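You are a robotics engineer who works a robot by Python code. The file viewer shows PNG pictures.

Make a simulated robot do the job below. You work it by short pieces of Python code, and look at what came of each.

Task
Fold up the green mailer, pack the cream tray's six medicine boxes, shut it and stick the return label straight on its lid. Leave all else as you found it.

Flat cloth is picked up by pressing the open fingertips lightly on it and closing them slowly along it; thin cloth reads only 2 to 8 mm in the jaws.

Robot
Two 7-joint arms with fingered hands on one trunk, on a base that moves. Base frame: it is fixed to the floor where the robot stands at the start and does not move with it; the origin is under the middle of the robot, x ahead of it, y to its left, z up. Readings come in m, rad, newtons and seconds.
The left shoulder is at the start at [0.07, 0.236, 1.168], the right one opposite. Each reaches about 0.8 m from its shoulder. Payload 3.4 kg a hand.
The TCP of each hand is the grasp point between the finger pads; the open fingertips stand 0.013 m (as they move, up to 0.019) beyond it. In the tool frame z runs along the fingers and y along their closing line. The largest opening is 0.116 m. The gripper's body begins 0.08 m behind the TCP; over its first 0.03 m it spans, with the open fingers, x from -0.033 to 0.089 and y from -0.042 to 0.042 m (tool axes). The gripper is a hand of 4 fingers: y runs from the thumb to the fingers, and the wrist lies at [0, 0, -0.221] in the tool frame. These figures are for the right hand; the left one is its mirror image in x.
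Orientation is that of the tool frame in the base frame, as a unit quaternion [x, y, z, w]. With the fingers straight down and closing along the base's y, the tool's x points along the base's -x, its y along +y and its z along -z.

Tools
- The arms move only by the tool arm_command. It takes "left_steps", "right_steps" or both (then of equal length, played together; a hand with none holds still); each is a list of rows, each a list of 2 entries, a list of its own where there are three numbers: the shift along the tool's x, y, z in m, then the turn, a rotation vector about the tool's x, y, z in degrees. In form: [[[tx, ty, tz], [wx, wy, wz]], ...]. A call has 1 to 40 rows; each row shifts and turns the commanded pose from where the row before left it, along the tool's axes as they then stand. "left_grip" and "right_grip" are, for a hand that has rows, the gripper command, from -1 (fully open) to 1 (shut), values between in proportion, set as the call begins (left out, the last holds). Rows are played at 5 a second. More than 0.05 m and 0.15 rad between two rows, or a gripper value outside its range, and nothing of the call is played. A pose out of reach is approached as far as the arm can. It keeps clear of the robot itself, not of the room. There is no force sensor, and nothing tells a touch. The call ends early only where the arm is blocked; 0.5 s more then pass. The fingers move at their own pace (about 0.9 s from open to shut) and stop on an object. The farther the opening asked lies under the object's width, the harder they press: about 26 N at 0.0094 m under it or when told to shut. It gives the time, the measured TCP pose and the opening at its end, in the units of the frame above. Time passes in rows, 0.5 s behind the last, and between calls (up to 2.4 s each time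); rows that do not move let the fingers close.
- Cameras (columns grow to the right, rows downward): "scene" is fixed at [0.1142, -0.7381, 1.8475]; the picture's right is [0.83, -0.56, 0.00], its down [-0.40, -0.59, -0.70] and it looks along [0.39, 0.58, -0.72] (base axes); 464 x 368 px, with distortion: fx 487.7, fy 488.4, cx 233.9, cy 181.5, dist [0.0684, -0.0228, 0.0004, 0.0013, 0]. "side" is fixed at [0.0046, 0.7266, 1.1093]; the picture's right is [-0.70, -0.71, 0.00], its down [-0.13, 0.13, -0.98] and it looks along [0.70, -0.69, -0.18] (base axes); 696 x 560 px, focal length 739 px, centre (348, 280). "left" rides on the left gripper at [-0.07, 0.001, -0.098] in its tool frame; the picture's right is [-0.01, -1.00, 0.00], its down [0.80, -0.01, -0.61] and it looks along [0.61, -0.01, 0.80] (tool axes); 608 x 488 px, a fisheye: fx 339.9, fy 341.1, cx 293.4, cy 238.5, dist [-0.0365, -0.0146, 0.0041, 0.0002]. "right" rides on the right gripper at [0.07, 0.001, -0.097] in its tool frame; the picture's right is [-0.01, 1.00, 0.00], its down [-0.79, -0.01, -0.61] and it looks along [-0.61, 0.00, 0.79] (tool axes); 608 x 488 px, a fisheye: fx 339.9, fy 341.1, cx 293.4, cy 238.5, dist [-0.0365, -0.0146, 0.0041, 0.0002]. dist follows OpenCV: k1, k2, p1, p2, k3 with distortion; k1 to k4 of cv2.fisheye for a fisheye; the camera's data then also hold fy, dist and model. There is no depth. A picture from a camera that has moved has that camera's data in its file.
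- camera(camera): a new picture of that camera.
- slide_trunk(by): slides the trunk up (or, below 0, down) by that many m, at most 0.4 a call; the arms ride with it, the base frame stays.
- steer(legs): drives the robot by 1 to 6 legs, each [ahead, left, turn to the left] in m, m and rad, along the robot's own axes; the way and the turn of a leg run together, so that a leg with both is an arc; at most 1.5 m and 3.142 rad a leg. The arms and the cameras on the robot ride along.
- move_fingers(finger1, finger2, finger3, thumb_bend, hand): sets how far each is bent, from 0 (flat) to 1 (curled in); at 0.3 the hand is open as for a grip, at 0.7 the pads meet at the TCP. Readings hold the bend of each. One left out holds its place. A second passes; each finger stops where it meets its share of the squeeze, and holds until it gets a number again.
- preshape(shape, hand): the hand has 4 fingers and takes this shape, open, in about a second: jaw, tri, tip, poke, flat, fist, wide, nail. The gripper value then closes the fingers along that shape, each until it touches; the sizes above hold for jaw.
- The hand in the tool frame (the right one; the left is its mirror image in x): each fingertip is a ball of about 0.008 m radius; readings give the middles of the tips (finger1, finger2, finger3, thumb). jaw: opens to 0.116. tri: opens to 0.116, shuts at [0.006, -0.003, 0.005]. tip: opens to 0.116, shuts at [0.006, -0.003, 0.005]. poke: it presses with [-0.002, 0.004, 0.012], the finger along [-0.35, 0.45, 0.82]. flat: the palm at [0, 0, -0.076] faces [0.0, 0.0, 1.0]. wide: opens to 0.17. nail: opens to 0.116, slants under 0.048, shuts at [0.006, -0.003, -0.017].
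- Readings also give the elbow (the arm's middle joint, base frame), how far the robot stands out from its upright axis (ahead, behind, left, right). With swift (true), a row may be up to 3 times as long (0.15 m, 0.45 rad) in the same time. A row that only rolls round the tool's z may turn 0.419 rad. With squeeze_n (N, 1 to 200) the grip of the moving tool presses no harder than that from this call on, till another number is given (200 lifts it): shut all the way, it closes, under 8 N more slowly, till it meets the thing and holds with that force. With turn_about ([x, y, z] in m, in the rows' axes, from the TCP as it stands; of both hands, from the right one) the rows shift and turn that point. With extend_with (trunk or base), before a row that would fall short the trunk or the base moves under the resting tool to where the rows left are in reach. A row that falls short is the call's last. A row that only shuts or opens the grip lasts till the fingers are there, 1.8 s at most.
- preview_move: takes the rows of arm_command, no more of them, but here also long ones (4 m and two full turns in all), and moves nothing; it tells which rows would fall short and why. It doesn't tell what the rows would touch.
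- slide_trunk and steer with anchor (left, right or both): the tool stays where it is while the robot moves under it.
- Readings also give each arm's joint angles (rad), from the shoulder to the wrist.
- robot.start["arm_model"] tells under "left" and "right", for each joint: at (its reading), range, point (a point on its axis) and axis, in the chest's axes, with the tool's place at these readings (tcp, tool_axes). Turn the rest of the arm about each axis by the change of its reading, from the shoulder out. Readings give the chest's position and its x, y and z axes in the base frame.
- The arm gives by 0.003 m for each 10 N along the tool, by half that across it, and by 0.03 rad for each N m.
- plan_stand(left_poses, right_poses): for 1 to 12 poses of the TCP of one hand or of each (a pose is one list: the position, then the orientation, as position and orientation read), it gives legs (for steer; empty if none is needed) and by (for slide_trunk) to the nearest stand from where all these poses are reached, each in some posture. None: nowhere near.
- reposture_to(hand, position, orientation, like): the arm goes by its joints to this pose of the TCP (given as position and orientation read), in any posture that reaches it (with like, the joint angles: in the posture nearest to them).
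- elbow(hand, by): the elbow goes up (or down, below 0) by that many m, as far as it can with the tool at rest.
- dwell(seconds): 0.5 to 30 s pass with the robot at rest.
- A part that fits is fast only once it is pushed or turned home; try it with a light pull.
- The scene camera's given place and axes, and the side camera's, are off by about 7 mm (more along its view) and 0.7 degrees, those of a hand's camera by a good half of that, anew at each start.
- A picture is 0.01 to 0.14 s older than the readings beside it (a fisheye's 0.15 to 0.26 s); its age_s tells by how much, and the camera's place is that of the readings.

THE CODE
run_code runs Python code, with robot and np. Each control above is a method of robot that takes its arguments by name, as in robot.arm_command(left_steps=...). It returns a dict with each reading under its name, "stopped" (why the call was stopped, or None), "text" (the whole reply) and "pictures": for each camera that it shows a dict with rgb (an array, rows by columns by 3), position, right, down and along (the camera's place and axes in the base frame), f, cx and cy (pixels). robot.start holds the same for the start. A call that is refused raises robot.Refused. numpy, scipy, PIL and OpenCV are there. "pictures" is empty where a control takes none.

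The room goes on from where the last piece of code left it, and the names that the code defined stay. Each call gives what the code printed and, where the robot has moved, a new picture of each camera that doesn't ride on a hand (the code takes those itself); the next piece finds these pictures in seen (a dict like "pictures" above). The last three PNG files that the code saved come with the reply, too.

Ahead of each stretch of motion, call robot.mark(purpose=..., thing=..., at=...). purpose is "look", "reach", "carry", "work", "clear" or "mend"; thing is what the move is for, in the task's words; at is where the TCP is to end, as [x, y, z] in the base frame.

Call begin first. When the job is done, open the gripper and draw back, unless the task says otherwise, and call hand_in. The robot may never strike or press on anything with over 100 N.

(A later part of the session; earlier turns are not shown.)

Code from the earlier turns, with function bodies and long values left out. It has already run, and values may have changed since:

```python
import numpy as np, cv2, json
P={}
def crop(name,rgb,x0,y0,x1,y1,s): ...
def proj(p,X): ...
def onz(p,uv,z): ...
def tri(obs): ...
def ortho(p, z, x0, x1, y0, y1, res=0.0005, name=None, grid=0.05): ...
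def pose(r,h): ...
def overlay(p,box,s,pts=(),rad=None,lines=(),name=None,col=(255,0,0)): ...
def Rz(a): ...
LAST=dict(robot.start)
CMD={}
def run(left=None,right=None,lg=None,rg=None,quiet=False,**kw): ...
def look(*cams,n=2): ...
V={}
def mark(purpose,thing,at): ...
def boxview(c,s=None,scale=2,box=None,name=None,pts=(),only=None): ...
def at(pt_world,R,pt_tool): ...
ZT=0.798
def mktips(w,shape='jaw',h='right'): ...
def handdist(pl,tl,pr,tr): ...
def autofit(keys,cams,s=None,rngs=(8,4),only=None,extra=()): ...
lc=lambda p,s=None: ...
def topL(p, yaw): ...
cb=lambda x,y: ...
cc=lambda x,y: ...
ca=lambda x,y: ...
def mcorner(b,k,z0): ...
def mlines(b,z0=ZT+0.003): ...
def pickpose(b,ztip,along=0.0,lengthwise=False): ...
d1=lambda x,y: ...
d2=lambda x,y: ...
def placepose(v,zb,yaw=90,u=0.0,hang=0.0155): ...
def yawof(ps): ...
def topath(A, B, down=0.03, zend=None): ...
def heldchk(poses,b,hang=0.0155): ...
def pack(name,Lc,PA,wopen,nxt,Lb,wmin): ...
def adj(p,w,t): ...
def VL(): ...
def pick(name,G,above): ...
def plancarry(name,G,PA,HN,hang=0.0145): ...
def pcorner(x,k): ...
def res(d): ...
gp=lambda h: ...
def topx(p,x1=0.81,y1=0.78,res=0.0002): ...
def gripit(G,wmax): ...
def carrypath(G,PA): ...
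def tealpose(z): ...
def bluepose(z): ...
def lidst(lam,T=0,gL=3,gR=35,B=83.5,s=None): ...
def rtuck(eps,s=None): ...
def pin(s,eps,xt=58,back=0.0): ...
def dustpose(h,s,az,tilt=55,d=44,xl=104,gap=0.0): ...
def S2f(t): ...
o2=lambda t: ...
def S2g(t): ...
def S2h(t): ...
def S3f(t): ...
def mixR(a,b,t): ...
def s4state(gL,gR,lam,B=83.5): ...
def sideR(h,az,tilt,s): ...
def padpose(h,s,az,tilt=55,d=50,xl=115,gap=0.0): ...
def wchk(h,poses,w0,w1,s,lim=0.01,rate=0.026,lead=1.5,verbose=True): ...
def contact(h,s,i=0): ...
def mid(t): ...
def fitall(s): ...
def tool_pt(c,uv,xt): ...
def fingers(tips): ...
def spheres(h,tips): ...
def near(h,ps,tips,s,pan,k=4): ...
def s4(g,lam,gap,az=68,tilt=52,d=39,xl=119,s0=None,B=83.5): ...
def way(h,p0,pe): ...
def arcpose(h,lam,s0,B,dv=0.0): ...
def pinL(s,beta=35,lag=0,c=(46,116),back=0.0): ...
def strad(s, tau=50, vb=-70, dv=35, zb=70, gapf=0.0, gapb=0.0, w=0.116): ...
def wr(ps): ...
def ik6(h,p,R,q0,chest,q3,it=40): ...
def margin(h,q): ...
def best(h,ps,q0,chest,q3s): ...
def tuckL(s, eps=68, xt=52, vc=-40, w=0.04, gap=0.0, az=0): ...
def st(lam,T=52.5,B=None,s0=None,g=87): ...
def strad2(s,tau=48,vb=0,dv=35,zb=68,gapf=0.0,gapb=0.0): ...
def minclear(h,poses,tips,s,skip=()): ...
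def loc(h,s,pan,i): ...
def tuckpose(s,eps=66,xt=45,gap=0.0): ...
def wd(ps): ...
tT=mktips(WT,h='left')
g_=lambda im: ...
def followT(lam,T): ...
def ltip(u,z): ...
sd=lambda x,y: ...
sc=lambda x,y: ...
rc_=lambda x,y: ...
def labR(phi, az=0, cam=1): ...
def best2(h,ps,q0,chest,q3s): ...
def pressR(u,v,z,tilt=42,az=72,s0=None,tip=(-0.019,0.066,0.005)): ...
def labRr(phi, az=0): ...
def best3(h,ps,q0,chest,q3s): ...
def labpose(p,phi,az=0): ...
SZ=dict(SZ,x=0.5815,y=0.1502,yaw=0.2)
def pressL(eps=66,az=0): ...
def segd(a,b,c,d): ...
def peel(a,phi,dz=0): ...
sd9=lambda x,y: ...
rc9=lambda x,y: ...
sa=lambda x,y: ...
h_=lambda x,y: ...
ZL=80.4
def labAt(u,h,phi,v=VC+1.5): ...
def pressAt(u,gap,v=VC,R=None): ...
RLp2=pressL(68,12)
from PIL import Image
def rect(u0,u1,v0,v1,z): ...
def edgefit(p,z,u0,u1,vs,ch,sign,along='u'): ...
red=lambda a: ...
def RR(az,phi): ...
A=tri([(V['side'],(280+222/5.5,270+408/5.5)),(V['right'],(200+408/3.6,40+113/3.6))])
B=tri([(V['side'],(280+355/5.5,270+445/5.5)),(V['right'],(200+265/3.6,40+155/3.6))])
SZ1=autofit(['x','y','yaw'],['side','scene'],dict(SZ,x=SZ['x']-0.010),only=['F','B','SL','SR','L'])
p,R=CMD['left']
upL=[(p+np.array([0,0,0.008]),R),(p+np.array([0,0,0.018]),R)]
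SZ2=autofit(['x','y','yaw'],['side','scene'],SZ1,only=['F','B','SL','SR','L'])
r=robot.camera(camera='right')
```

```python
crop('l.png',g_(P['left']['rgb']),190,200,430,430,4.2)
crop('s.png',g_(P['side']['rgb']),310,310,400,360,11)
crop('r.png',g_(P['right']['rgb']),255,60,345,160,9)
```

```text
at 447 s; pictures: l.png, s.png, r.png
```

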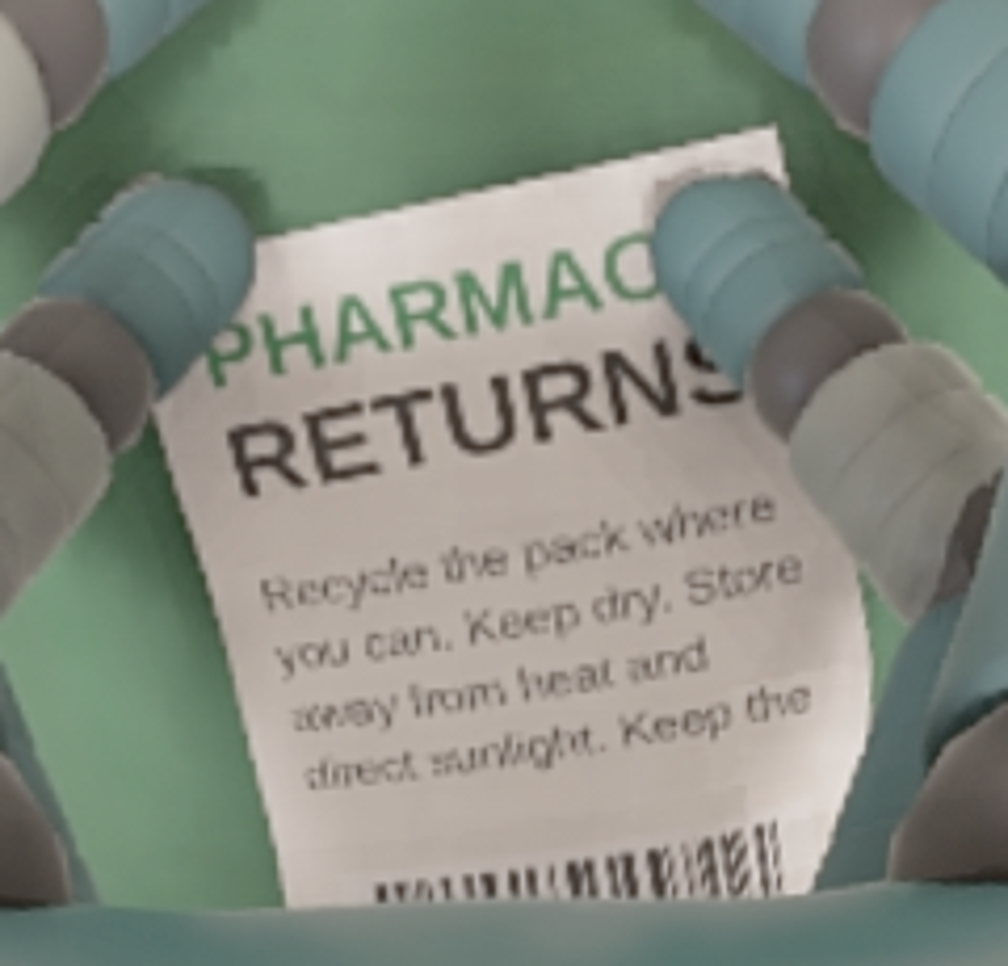

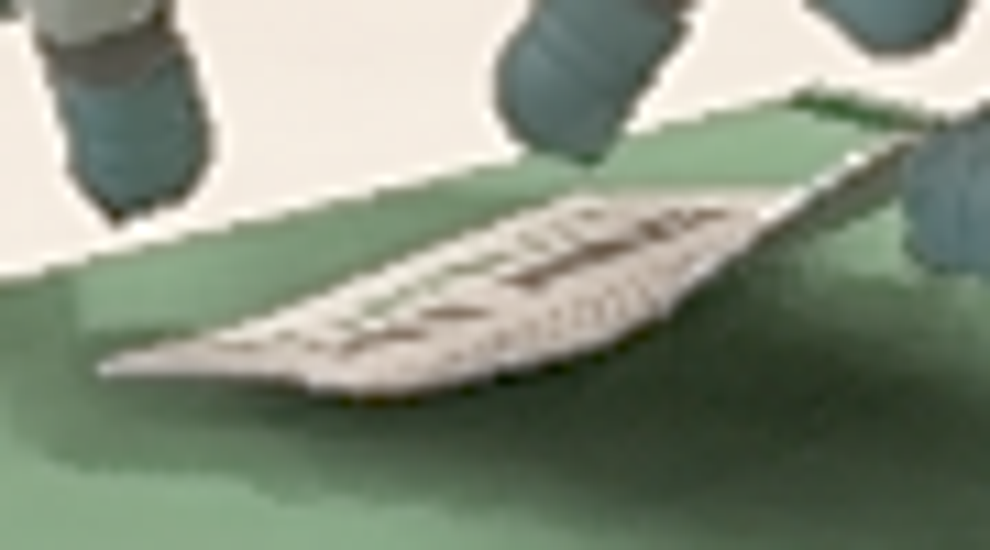

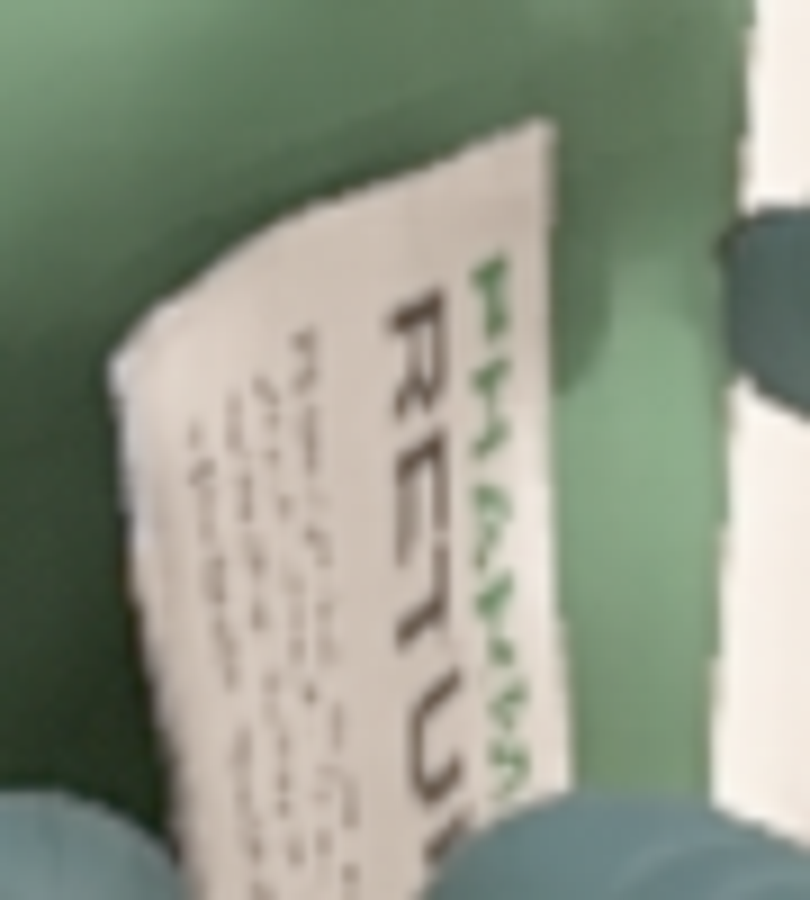

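```python
f=lambda x0,y0,s,x,y:(x0+(x+.5)/s-.5,y0+(y+.5)/s-.5)
FL=tri([(V['side'],f(310,310,11,92,372)),(V['right'],f(255,60,9,553,115))]); 
FR=tri([(V['side'],f(310,310,11,562,192)),(V['left'],f(190,200,4.2,776,125))]); 
SZ3=autofit(['x','y','yaw'],['side','scene'],SZ2,only=['F','B','SL','SR','L'])
print(lc(FL[0],SZ3),FL[1],lc(FR[0],SZ3),FR[1])
SZ_old=SZ; SZ=SZ3
print('label far',edgefit(V['left'],ZL,42,54,np.arange(-55,-2,5.),red,-1))
grn=lambda a:a[...,1]
print('lid back edge',edgefit(V['left'],ZL,78,84,np.r_[np.arange(-110,-15,10.),np.arange(50,85,8.)],grn,-1))
print('label left',edgefit(V['left'],ZL+8,12,26,np.arange(-15,25,5.),red,-1,along='v'))
boxview('side',SZ,3,(200,290,520,490),'s.png',only=['F','B','SL','SR','L'])
boxview('left',SZ,1.8,None,'l.png',only=['F','B','SL','SR','L'])
```

```text
['side', 'scene'] 144 {'x': 0.5708, 'y': 0.1527, 'yaw': -1.6}
[48.9 19.8 79.3] [array([-0.1, -0.2]), array([-0.4,  0. ])] [ 52.8 -55.3  85.7] [array([ 1.8, -0.6]), array([-4.3, -2.7])]
label far (np.float64(-3.06), 48.1, array([ 0.1, -0.1,  0. , -0. , -0.1,  0. ,  0.1, -0.1,  0.1, -0.1,  0. ]))
lid back edge (np.float64(-0.82), 81.3, array([ 0.3,  0.1,  0. , -0.1,  0. , -3. ,  2. ,  1.8, -0.3, -0.5,  0.9, -1.6, -1.1, -1.2,  2.7]))
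label left (np.float64(-0.29), 17.2, array([ 0.3,  0.1, -0.1, -0.3, -0.4, -0.2,  0.1,  0.4]))
at 447 s; pictures: s.png, l.png
```

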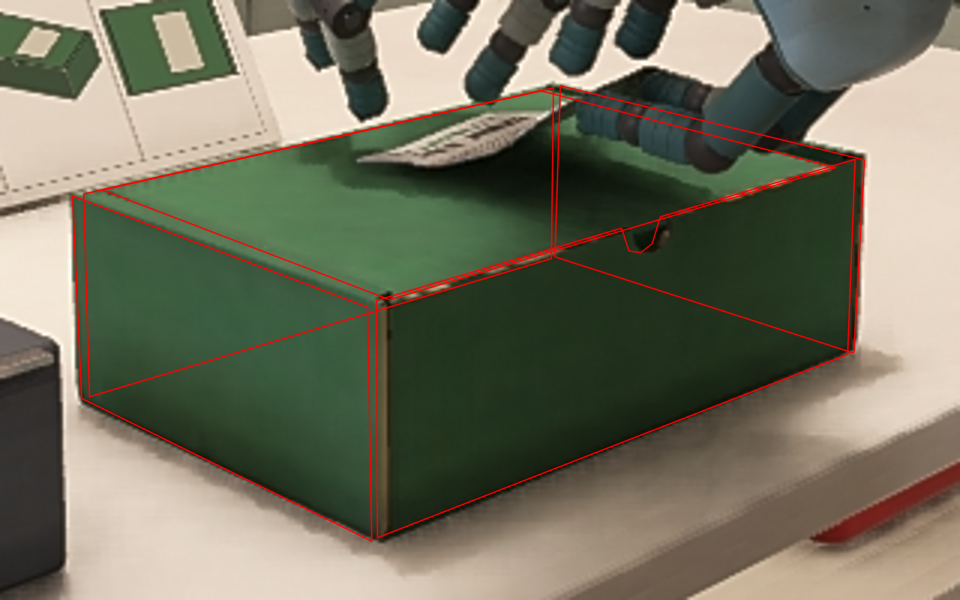

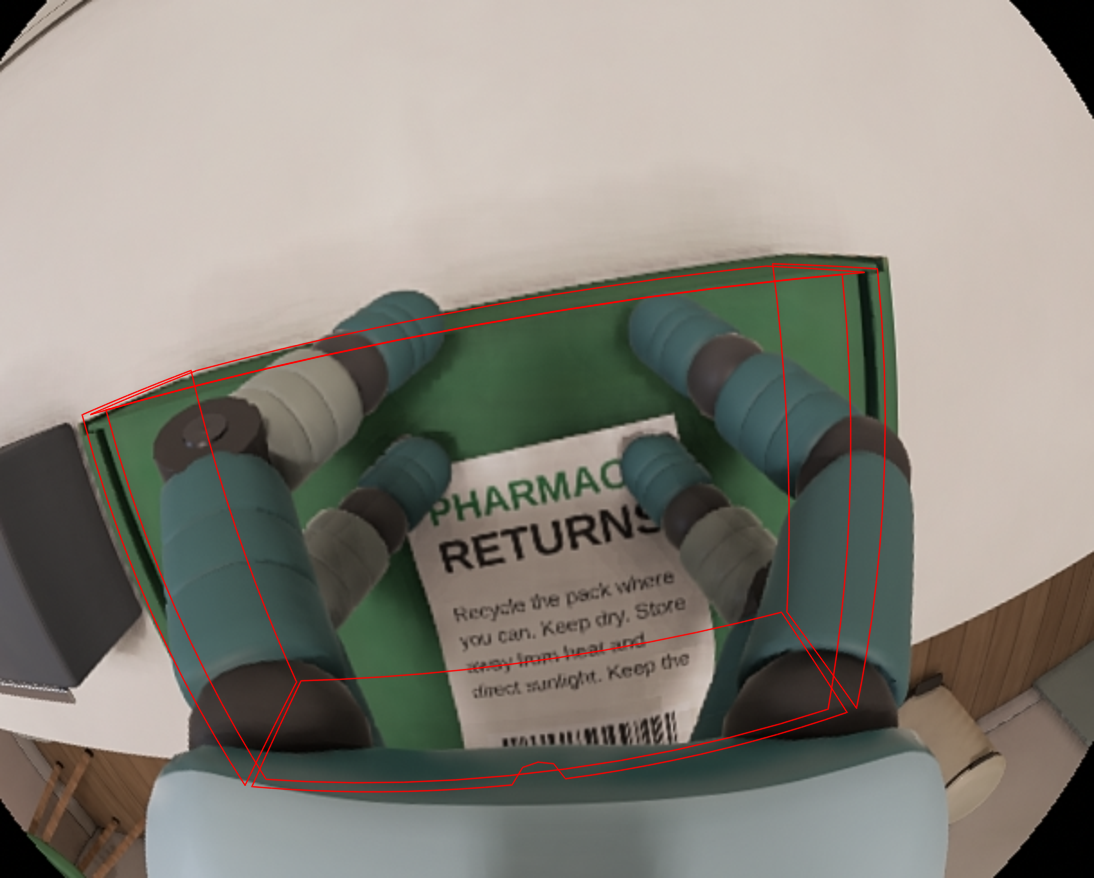

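```python
SZl=autofit(['x','y','yaw'],['left'],SZ,rngs=(8,4,3),only=['B','SL','SR'])
NR=tri([(V['right'],f(230,130,5.5,190,948)),(V['scene'],f(155,145,15,272,545))])
pr,Rr_=pose(LAST,'right')
print('near-right',lc(NR[0],SZ),NR[1],'tool',np.round(Rr_.T@(NR[0]-pr)*1000,1))
# ortho of right cam onto the plane of the lower pads
def toolplane(p,pr,Rr_,y,name):
    xs=np.arange(0.05,-0.05,-0.0001); zs=np.arange(-0.03,0.06,0.0001); Z,X=np.meshgrid(zs,xs)
    W=pr+np.c_[X.ravel(),np.full(X.size,y),Z.ravel()]@Rr_.T; uv=proj(p,W).astype(np.float32)
    im=cv2.remap(g_(p['rgb']),uv[:,0].reshape(X.shape),uv[:,1].reshape(X.shape),cv2.INTER_CUBIC); Image.fromarray(im).save(name)
T=[pr+Rr_@np.array(t) for t in LAST['right_fingertips']]
edge=lambda z,y:[pr+Rr_@np.array([x,y,z]) for x in (-0.038,0.038)]
pv=dict(V['side']); pv['rgb']=g_(pv['rgb'])
overlay(pv,(360,295,450,355),11,pts=T,rad=0.008,lines=[edge(-0.0065,-0.004)],name='s.png')
pv=dict(V['scene']); pv['rgb']=g_(pv['rgb'])
overlay(pv,(155,145,220,195),15,pts=T,rad=0.008,lines=[edge(-0.0065,-0.004)],name='sc.png')
boxview('left',SZl,1.8,None,'l.png',only=['F','B','SL','SR','L'])
```

```text
['left'] 43 {'x': 0.5713, 'y': 0.1475, 'yaw': -0.4}
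near-right [-60.  -57.8 117.3] [array([-1.2,  0.6]), array([ 0.1, -0.2])] tool [-37.9 -16.2  -1.9]
at 447 s; pictures: s.png, sc.png, l.png
```

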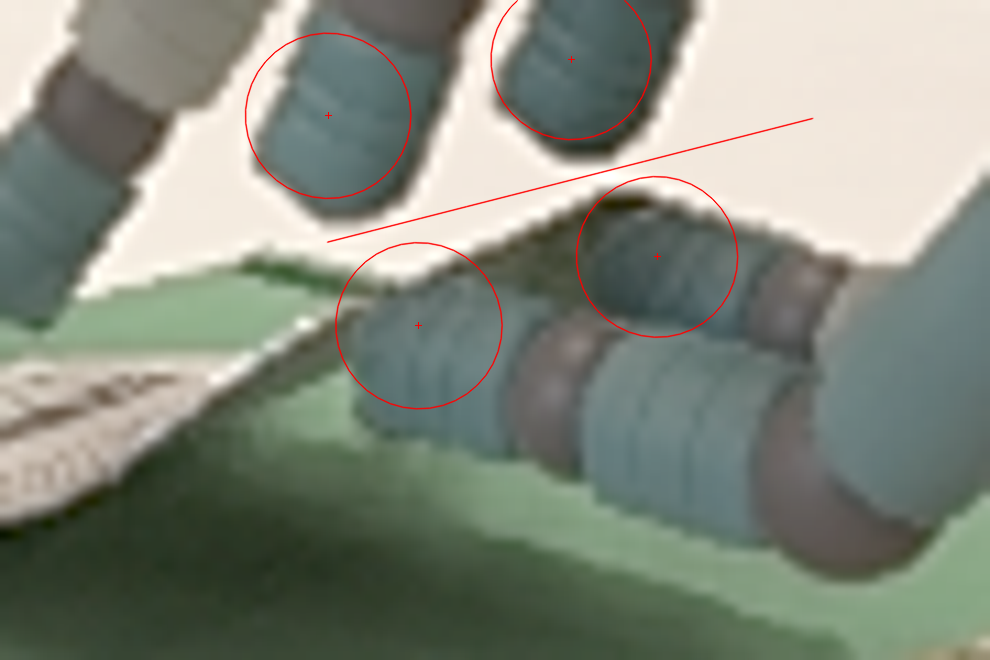

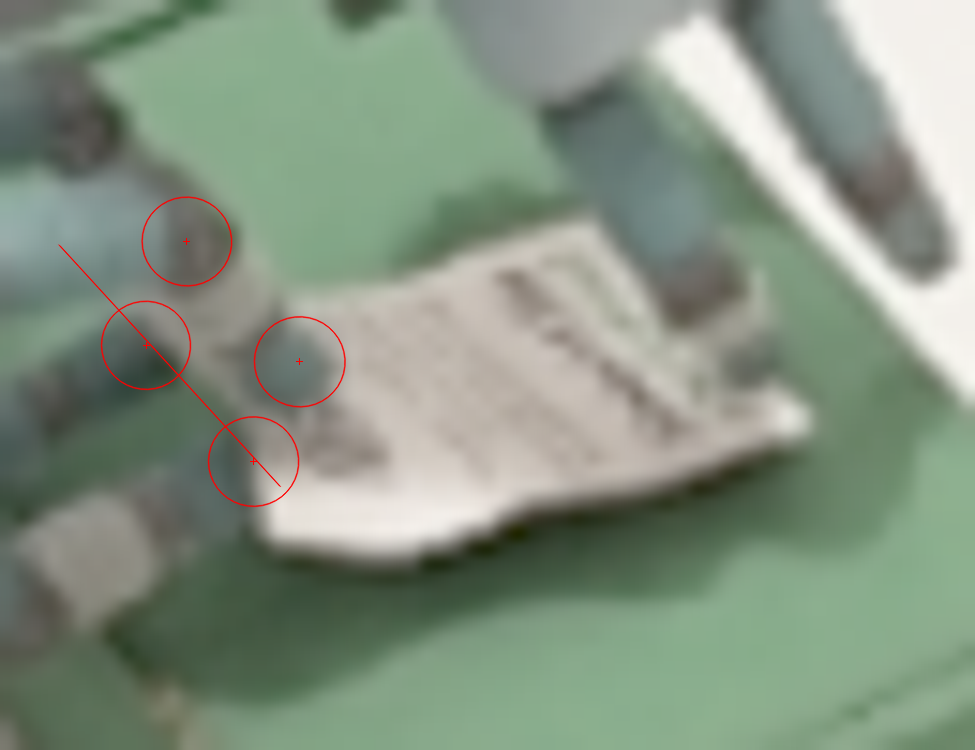

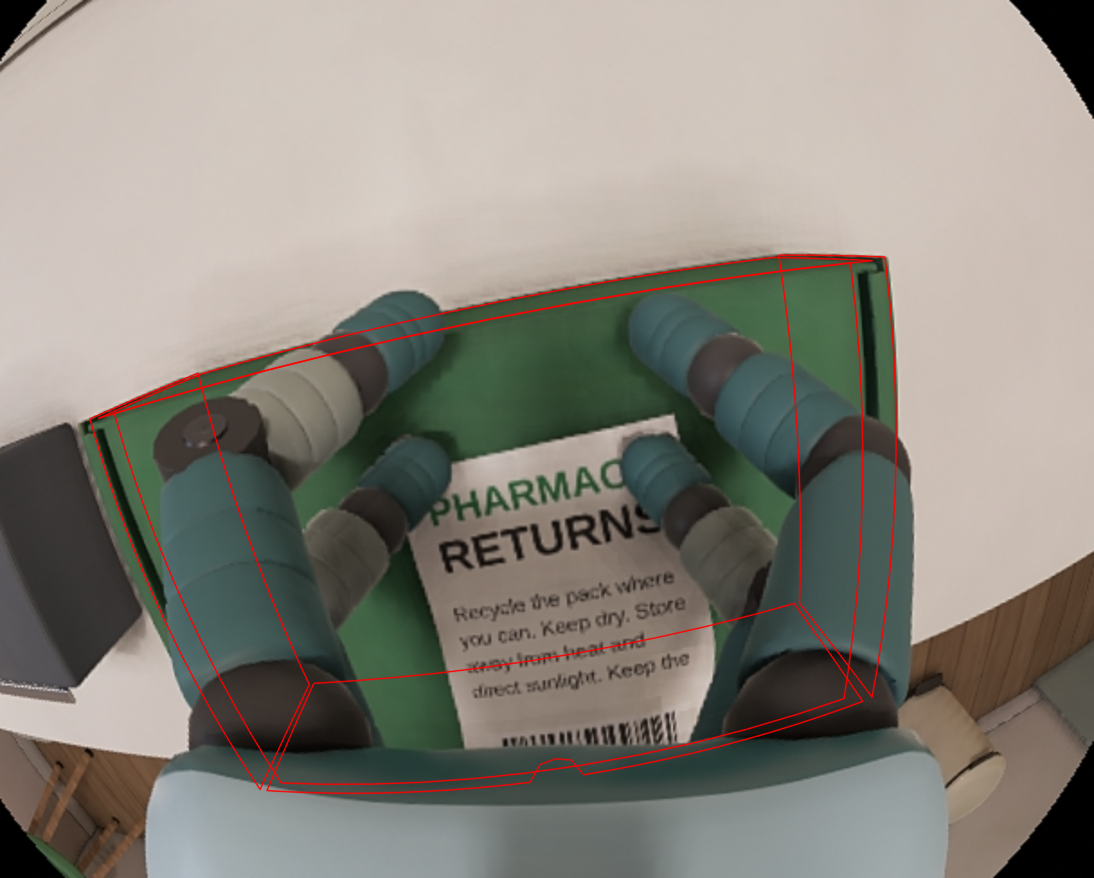

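```python
SZ=dict(SZl); BX=SZ
p,R=CMD['right']; piv=p+R@np.array([0,0,0.005]); Rc=Rz(-1.0); R2=Rc@R
tg=piv+np.array([0.005,-0.001,-0.012])
re=[at(piv+(tg-piv)*k,R2,[0,0,0.005]) for k in (0.5,1)]
print([lc(a[0],SZ) for a in re],minclear('right',re,mktips(0.011),SZ),handdist(CMD['left'],tT,re[-1],mktips(0.011)))
mark('mend','return label',re[-1][0])
ok=run(None,re)
look('scene','side','left','right',n=3)
print(LAST['right_fingertips'])
im=ortho(V['left'],ZT+ZL/1000,0.50,0.69,0.02,0.26,res=0.00025,name='l.png',grid=0.02)
crop('r.png',g_(P['right']['rgb']),200,40,400,320,3.6)
crop('s.png',g_(P['side']['rgb']),280,270,480,390,5.5)
print('label far',edgefit(V['left'],ZL,42,60,np.arange(-30,0,3.),red,-1))
```

```text
[array([-51.9, -14.8, 123.9]), array([-49.4, -15.3, 117.9])] [14.4, 8.1] (38, 'palm', 'f2_prox')
t 447.5
right p [0.5214 0.133  0.9156] err mm [-0.5  0.4 -0.3] deg [0.2 0.  0.1] w 0.011 q [ 0.94  0.95 -1.82  2.37 -0.3  -1.43  1.74] elb [ 0.31 -0.16  1.12]
[[0.0196, 0.0113, 0.0039], [-0.0192, 0.0099, 0.0041], [-0.0185, -0.0136, 0.0042], [0.018, -0.0132, 0.0037]]
label far (np.float64(-0.97), 53.4, array([-0. ,  0. ,  0.1,  0. ,  0.1,  0. , -0. , -0.1,  0.1,  0. ]))
at 448 s; pictures: scene, side, l.png, r.png, s.png
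```

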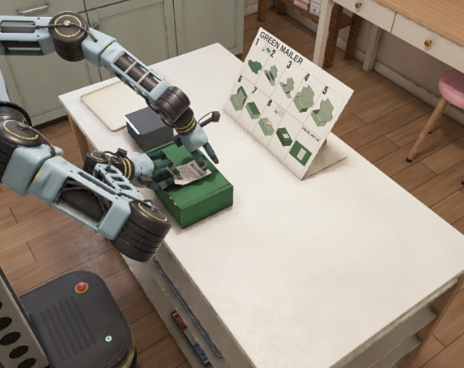

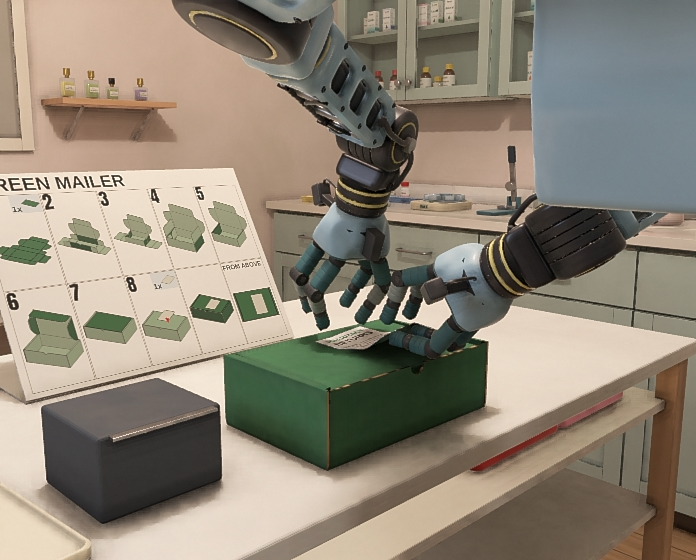

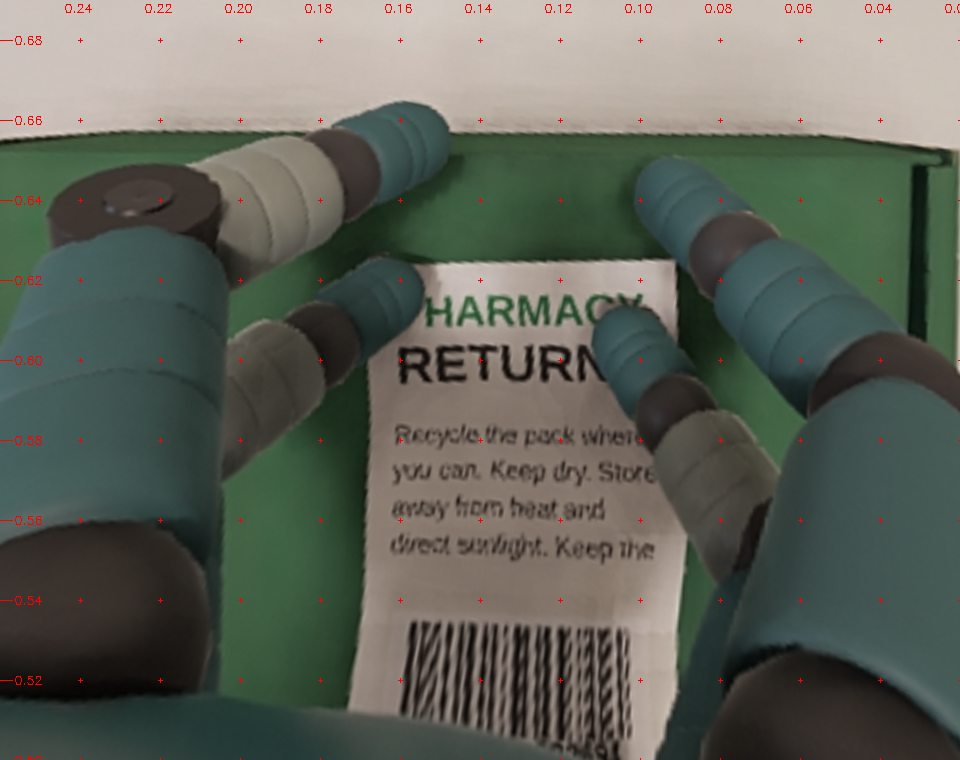

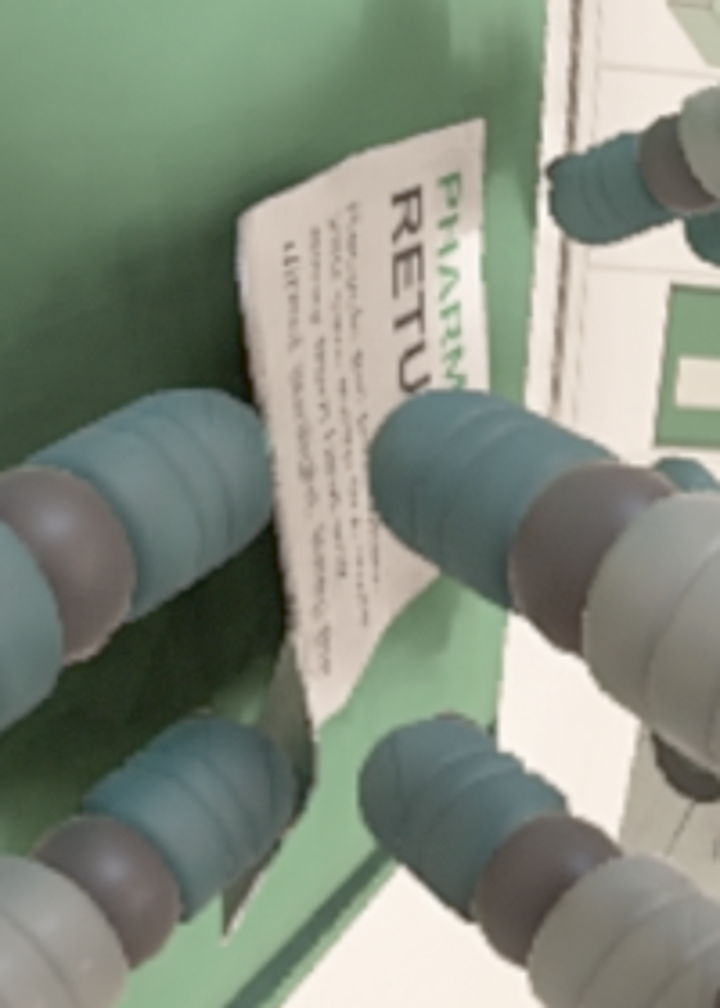

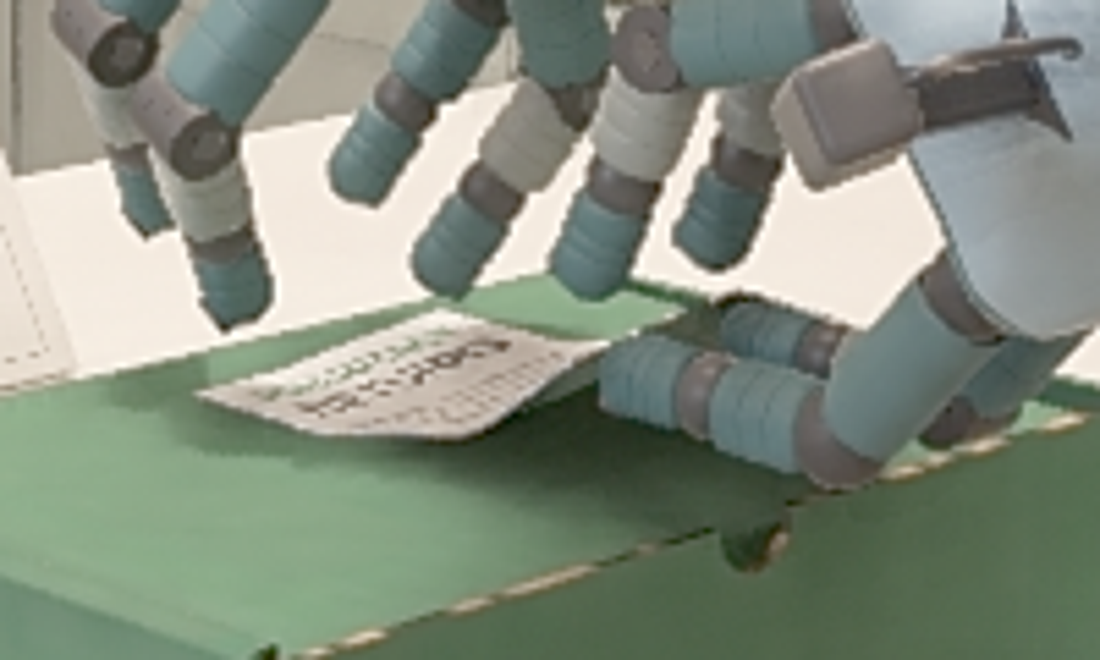

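```python
pz=pressAt(36,-0.0005,R=RLp2); print(pz[0],lc(pz[0],SZ))
Lr=[(pz[0]+np.array([0,0,0.012]),pz[1]),(pz[0]+np.array([0,0,0.005]),pz[1]),pz,pz]
p,R=CMD['right']
print(handdist(pz,tT,CMD['right'],mktips(0.011)))
mark('work','return label',pz[0])
ok=run(Lr,None)
look('scene','side','left','right',n=3)
im=ortho(V['left'],ZT+ZL/1000,0.50,0.69,0.02,0.26,res=0.00025,name='l.png',grid=0.02)
crop('r.png',g_(P['right']['rgb']),200,40,400,320,3.6)
crop('s.png',g_(P['side']['rgb']),280,270,480,390,5.5)
print('label far',edgefit(V['left'],ZL,46,60,np.arange(-45,0,3.),red,-1))
```

```text
[0.6226 0.127  0.9005] [ 51.4 -20.2 102.5]
(23, 'palm', 'f2_prox')
t 448.6
left p [0.622  0.1267 0.9009] err mm [-0.6 -0.3  0.4] deg [-0.  -0.   0.2] w 0.0363 q [ 1.55 -0.32 -2.03  0.96 -1.7   1.02 -0.37] elb [0.42 0.41 1.21]
label far (np.float64(-1.32), 55.7, array([ 0.2,  0.2,  0. ,  0. , -0.1, -0.1, -0.2, -0.1, -0.1, -0.2,  0. , -0. ,  0. ,  0.2,  0.2]))
at 449 s; pictures: scene, side, l.png, r.png, s.png
```

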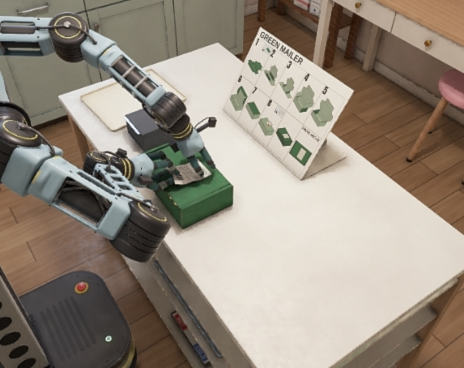

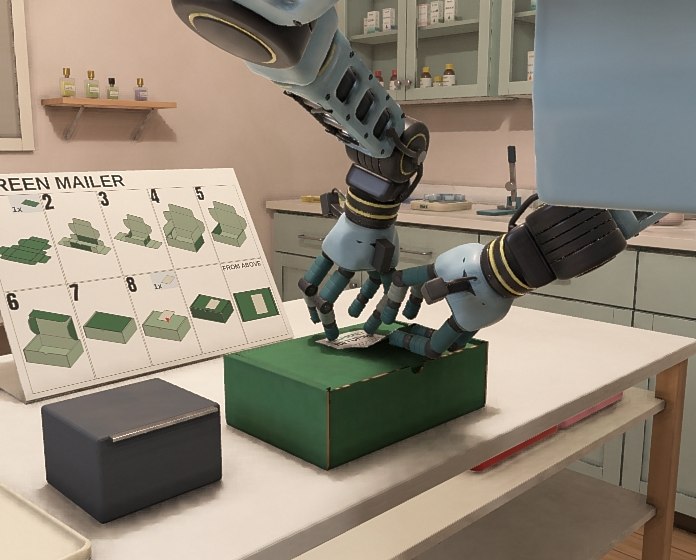

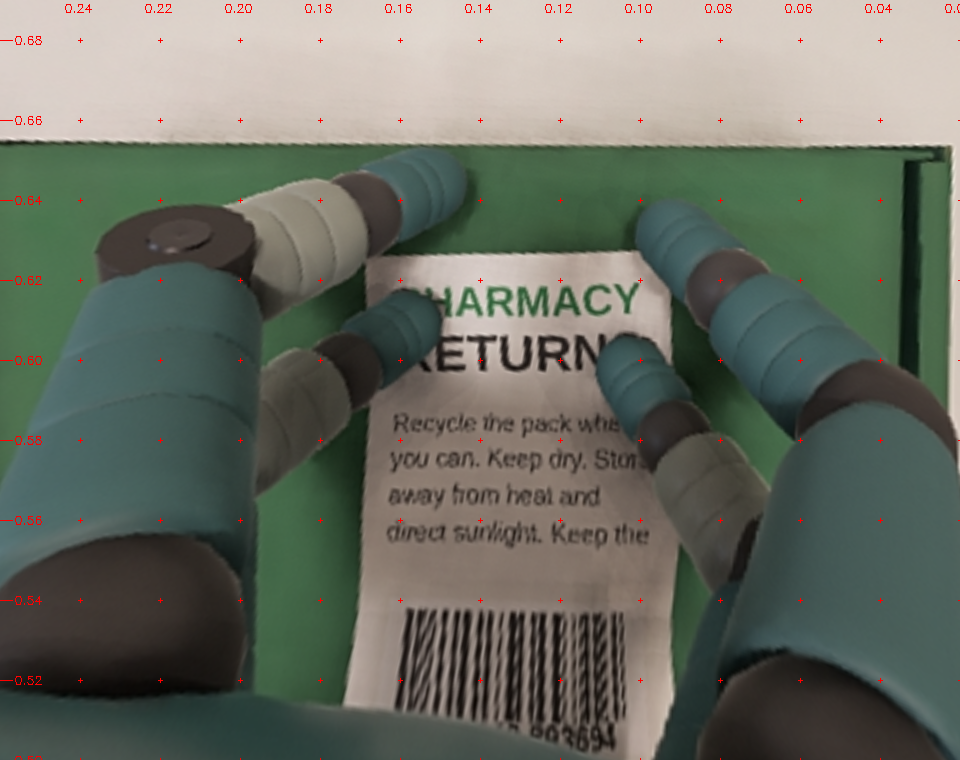

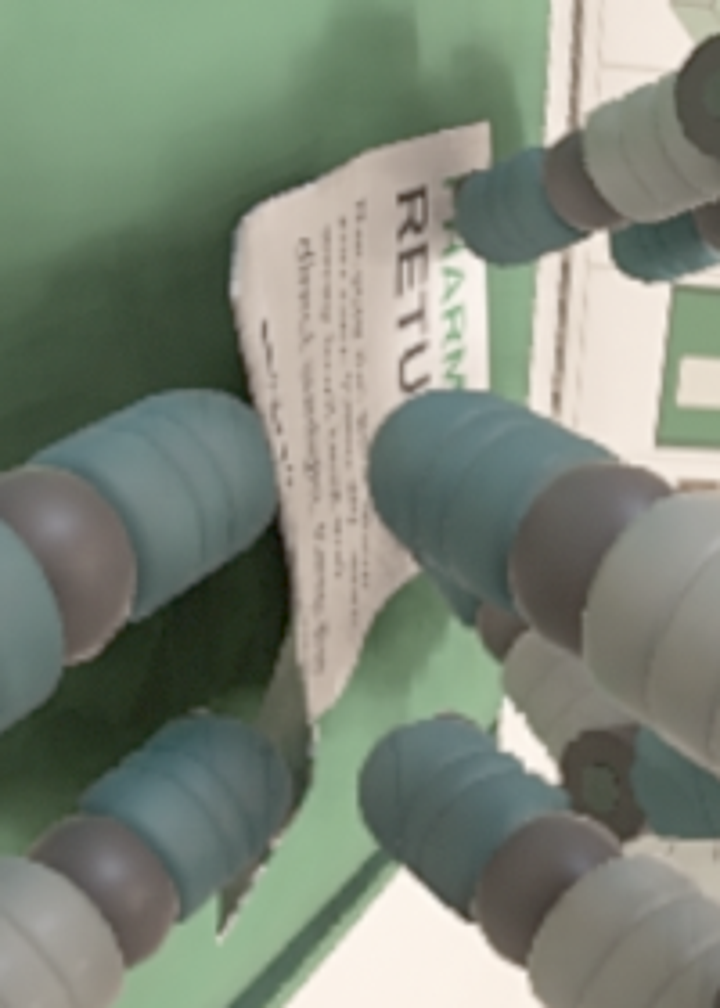

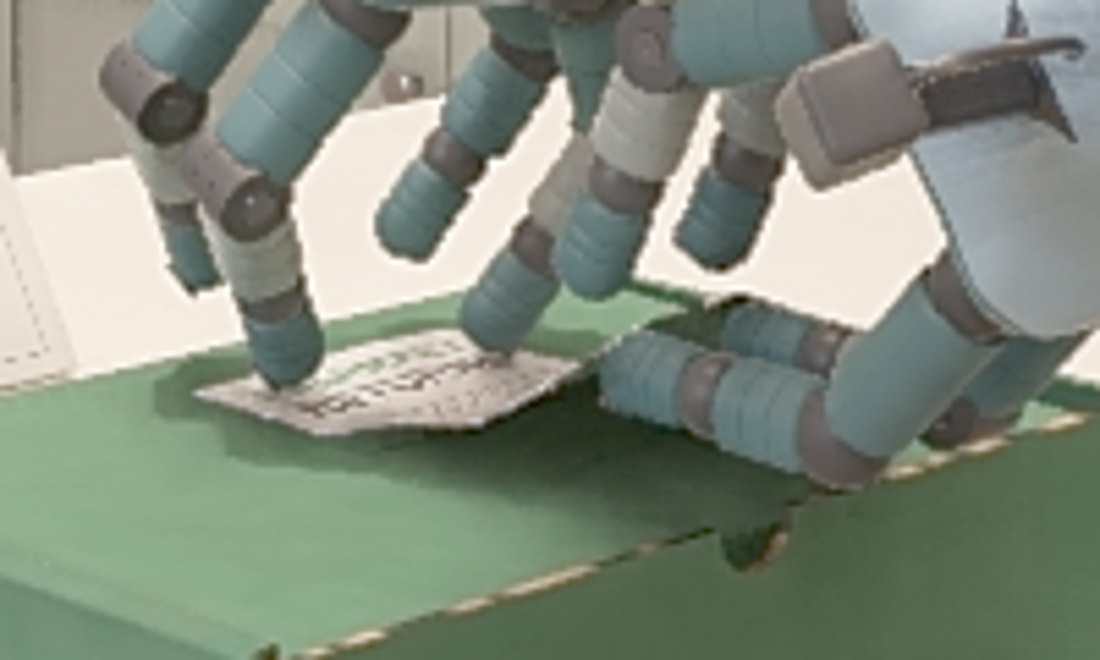

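```python
pz2=(pz[0]+np.array([0,0,-0.004]),pz[1])
p,R=CMD['right']
bk=lambda d:(p-d*np.array([R[0,2],R[1,2],R[2,2]*0.5])/np.linalg.norm([R[0,2],R[1,2],R[2,2]*0.5]),R)
Rr2=[(p,R),(p,R),(p,R),bk(0.005),bk(0.011)]
mark('work','return label',pz2[0])
ok=run([pz2],Rr2)
look('scene','side','left','right',n=3)
print(LAST['right_fingertips'])
im=ortho(V['left'],ZT+ZL/1000,0.50,0.69,0.02,0.26,res=0.00025,name='l.png',grid=0.02)
crop('r.png',g_(P['right']['rgb']),200,40,400,320,3.6)
crop('s.png',g_(P['side']['rgb']),280,270,480,390,5.5)
print('label far',edgefit(V['left'],ZL,42,60,np.arange(-45,0,3.),red,-1))
print('box back',edgefit(V['left'],ZL,72,95,np.r_[np.arange(-110,-15,10.)],red,1))
```

```text
t 450.2
left p [0.6201 0.1268 0.9018] err mm [-2.5 -0.2  5.3] deg [0.2 0.5 0.1] w 0.0352 q [ 1.55 -0.33 -2.02  0.94 -1.69  1.03 -0.38] elb [0.42 0.4  1.21]
right p [0.5148 0.1327 0.9188] err mm [ 3.5  0.3 -0.2] deg [ 0.2 -0.2  0.2] w 0.0099 q [ 0.92  0.96 -1.82  2.39 -0.32 -1.45  1.74] elb [ 0.31 -0.16  1.12]
[[0.0196, 0.0113, 0.0039], [-0.0192, 0.0099, 0.0041], [-0.019, -0.0136, 0.005], [0.0177, -0.0142, 0.0052]]
label far (np.float64(-0.11), 51.9, array([-0. ,  0.1, -0. ,  0. , -0.1, -0.1, -0.1,  0. ,  0. ,  0.1,  0. ,  0. , -0. , -0. , -0. ]))
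box back (np.float64(0.35), 80.6, array([-0. ,  0.1, -0. , -0.1, -0.1,  0.1,  0.1,  0. , -0. , -0.1]))
at 450 s; pictures: scene, side, l.png, r.png, s.png
```

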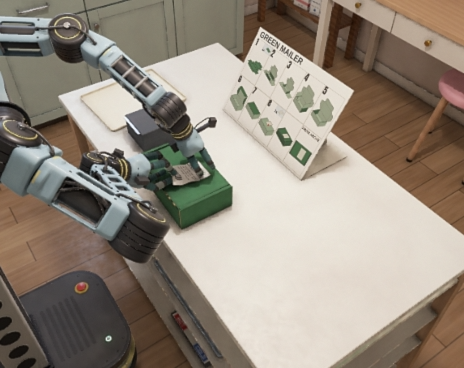

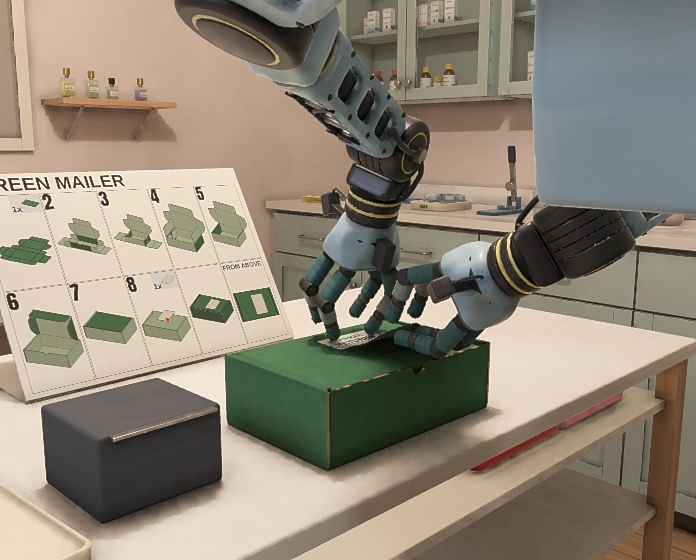

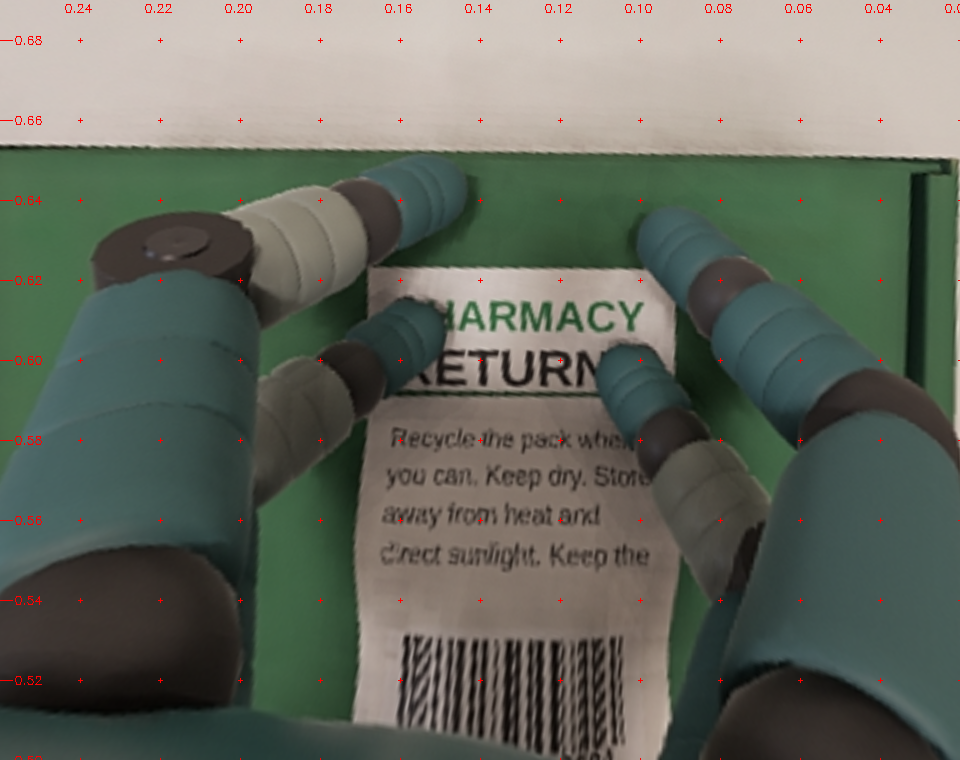

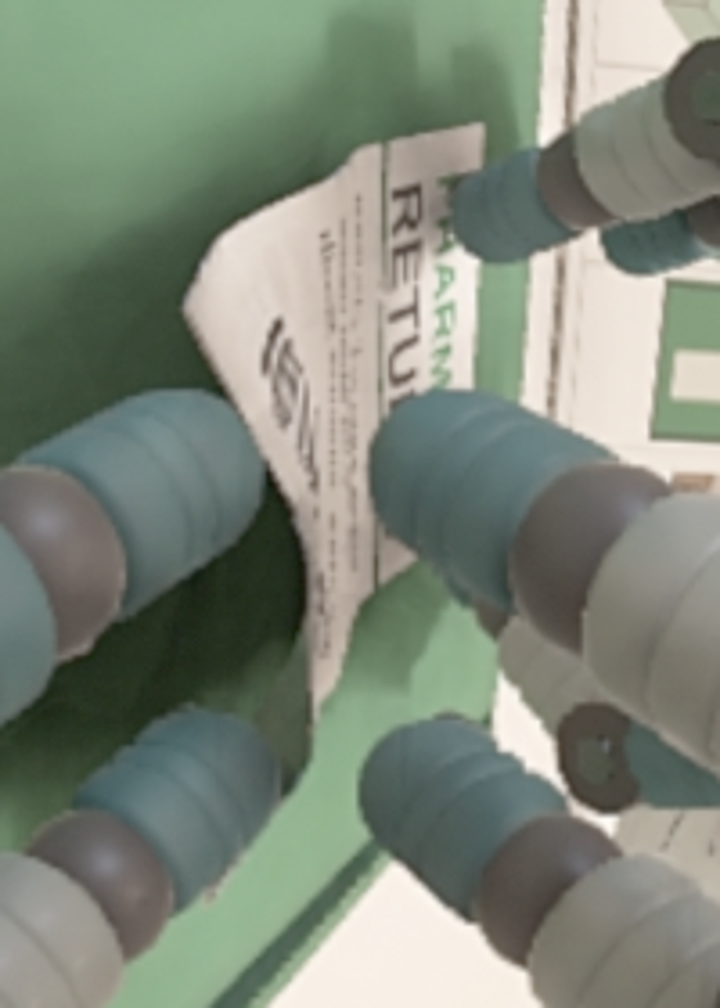

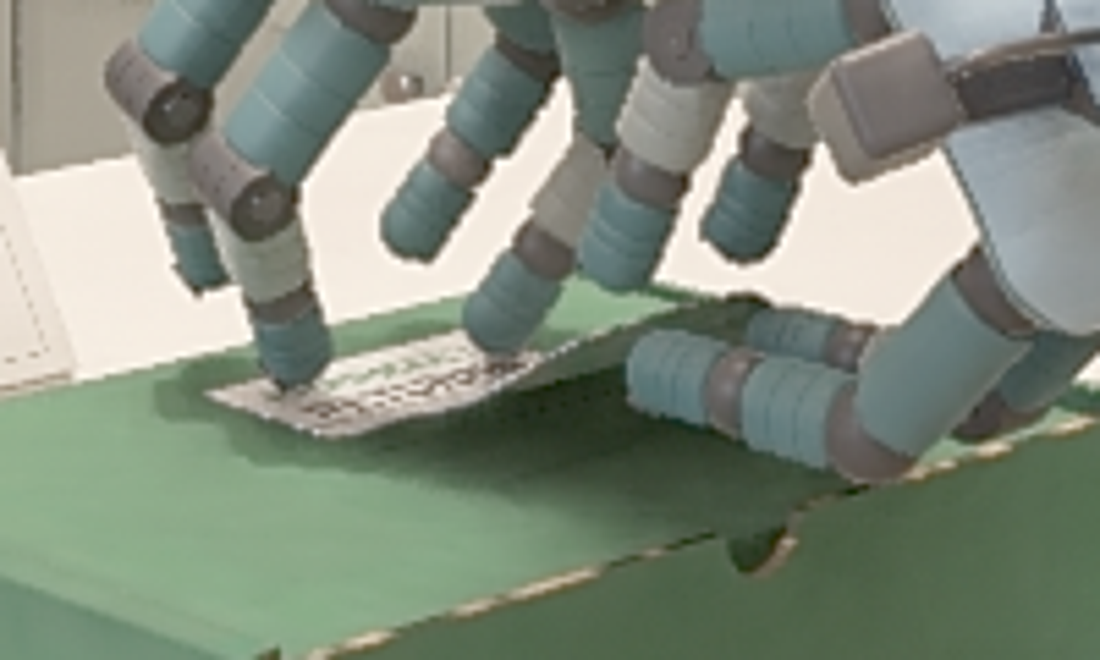

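```python
look('scene','side','left','right',n=6)
crop('r.png',g_(P['right']['rgb']),225,90,335,310,4.8)
crop('s.png',g_(P['side']['rgb']),360,305,450,360,12)
crop('sc.png',g_(P['scene']['rgb']),152,148,212,195,16)
```

```text
at 450 s; pictures: r.png, s.png, sc.png
```

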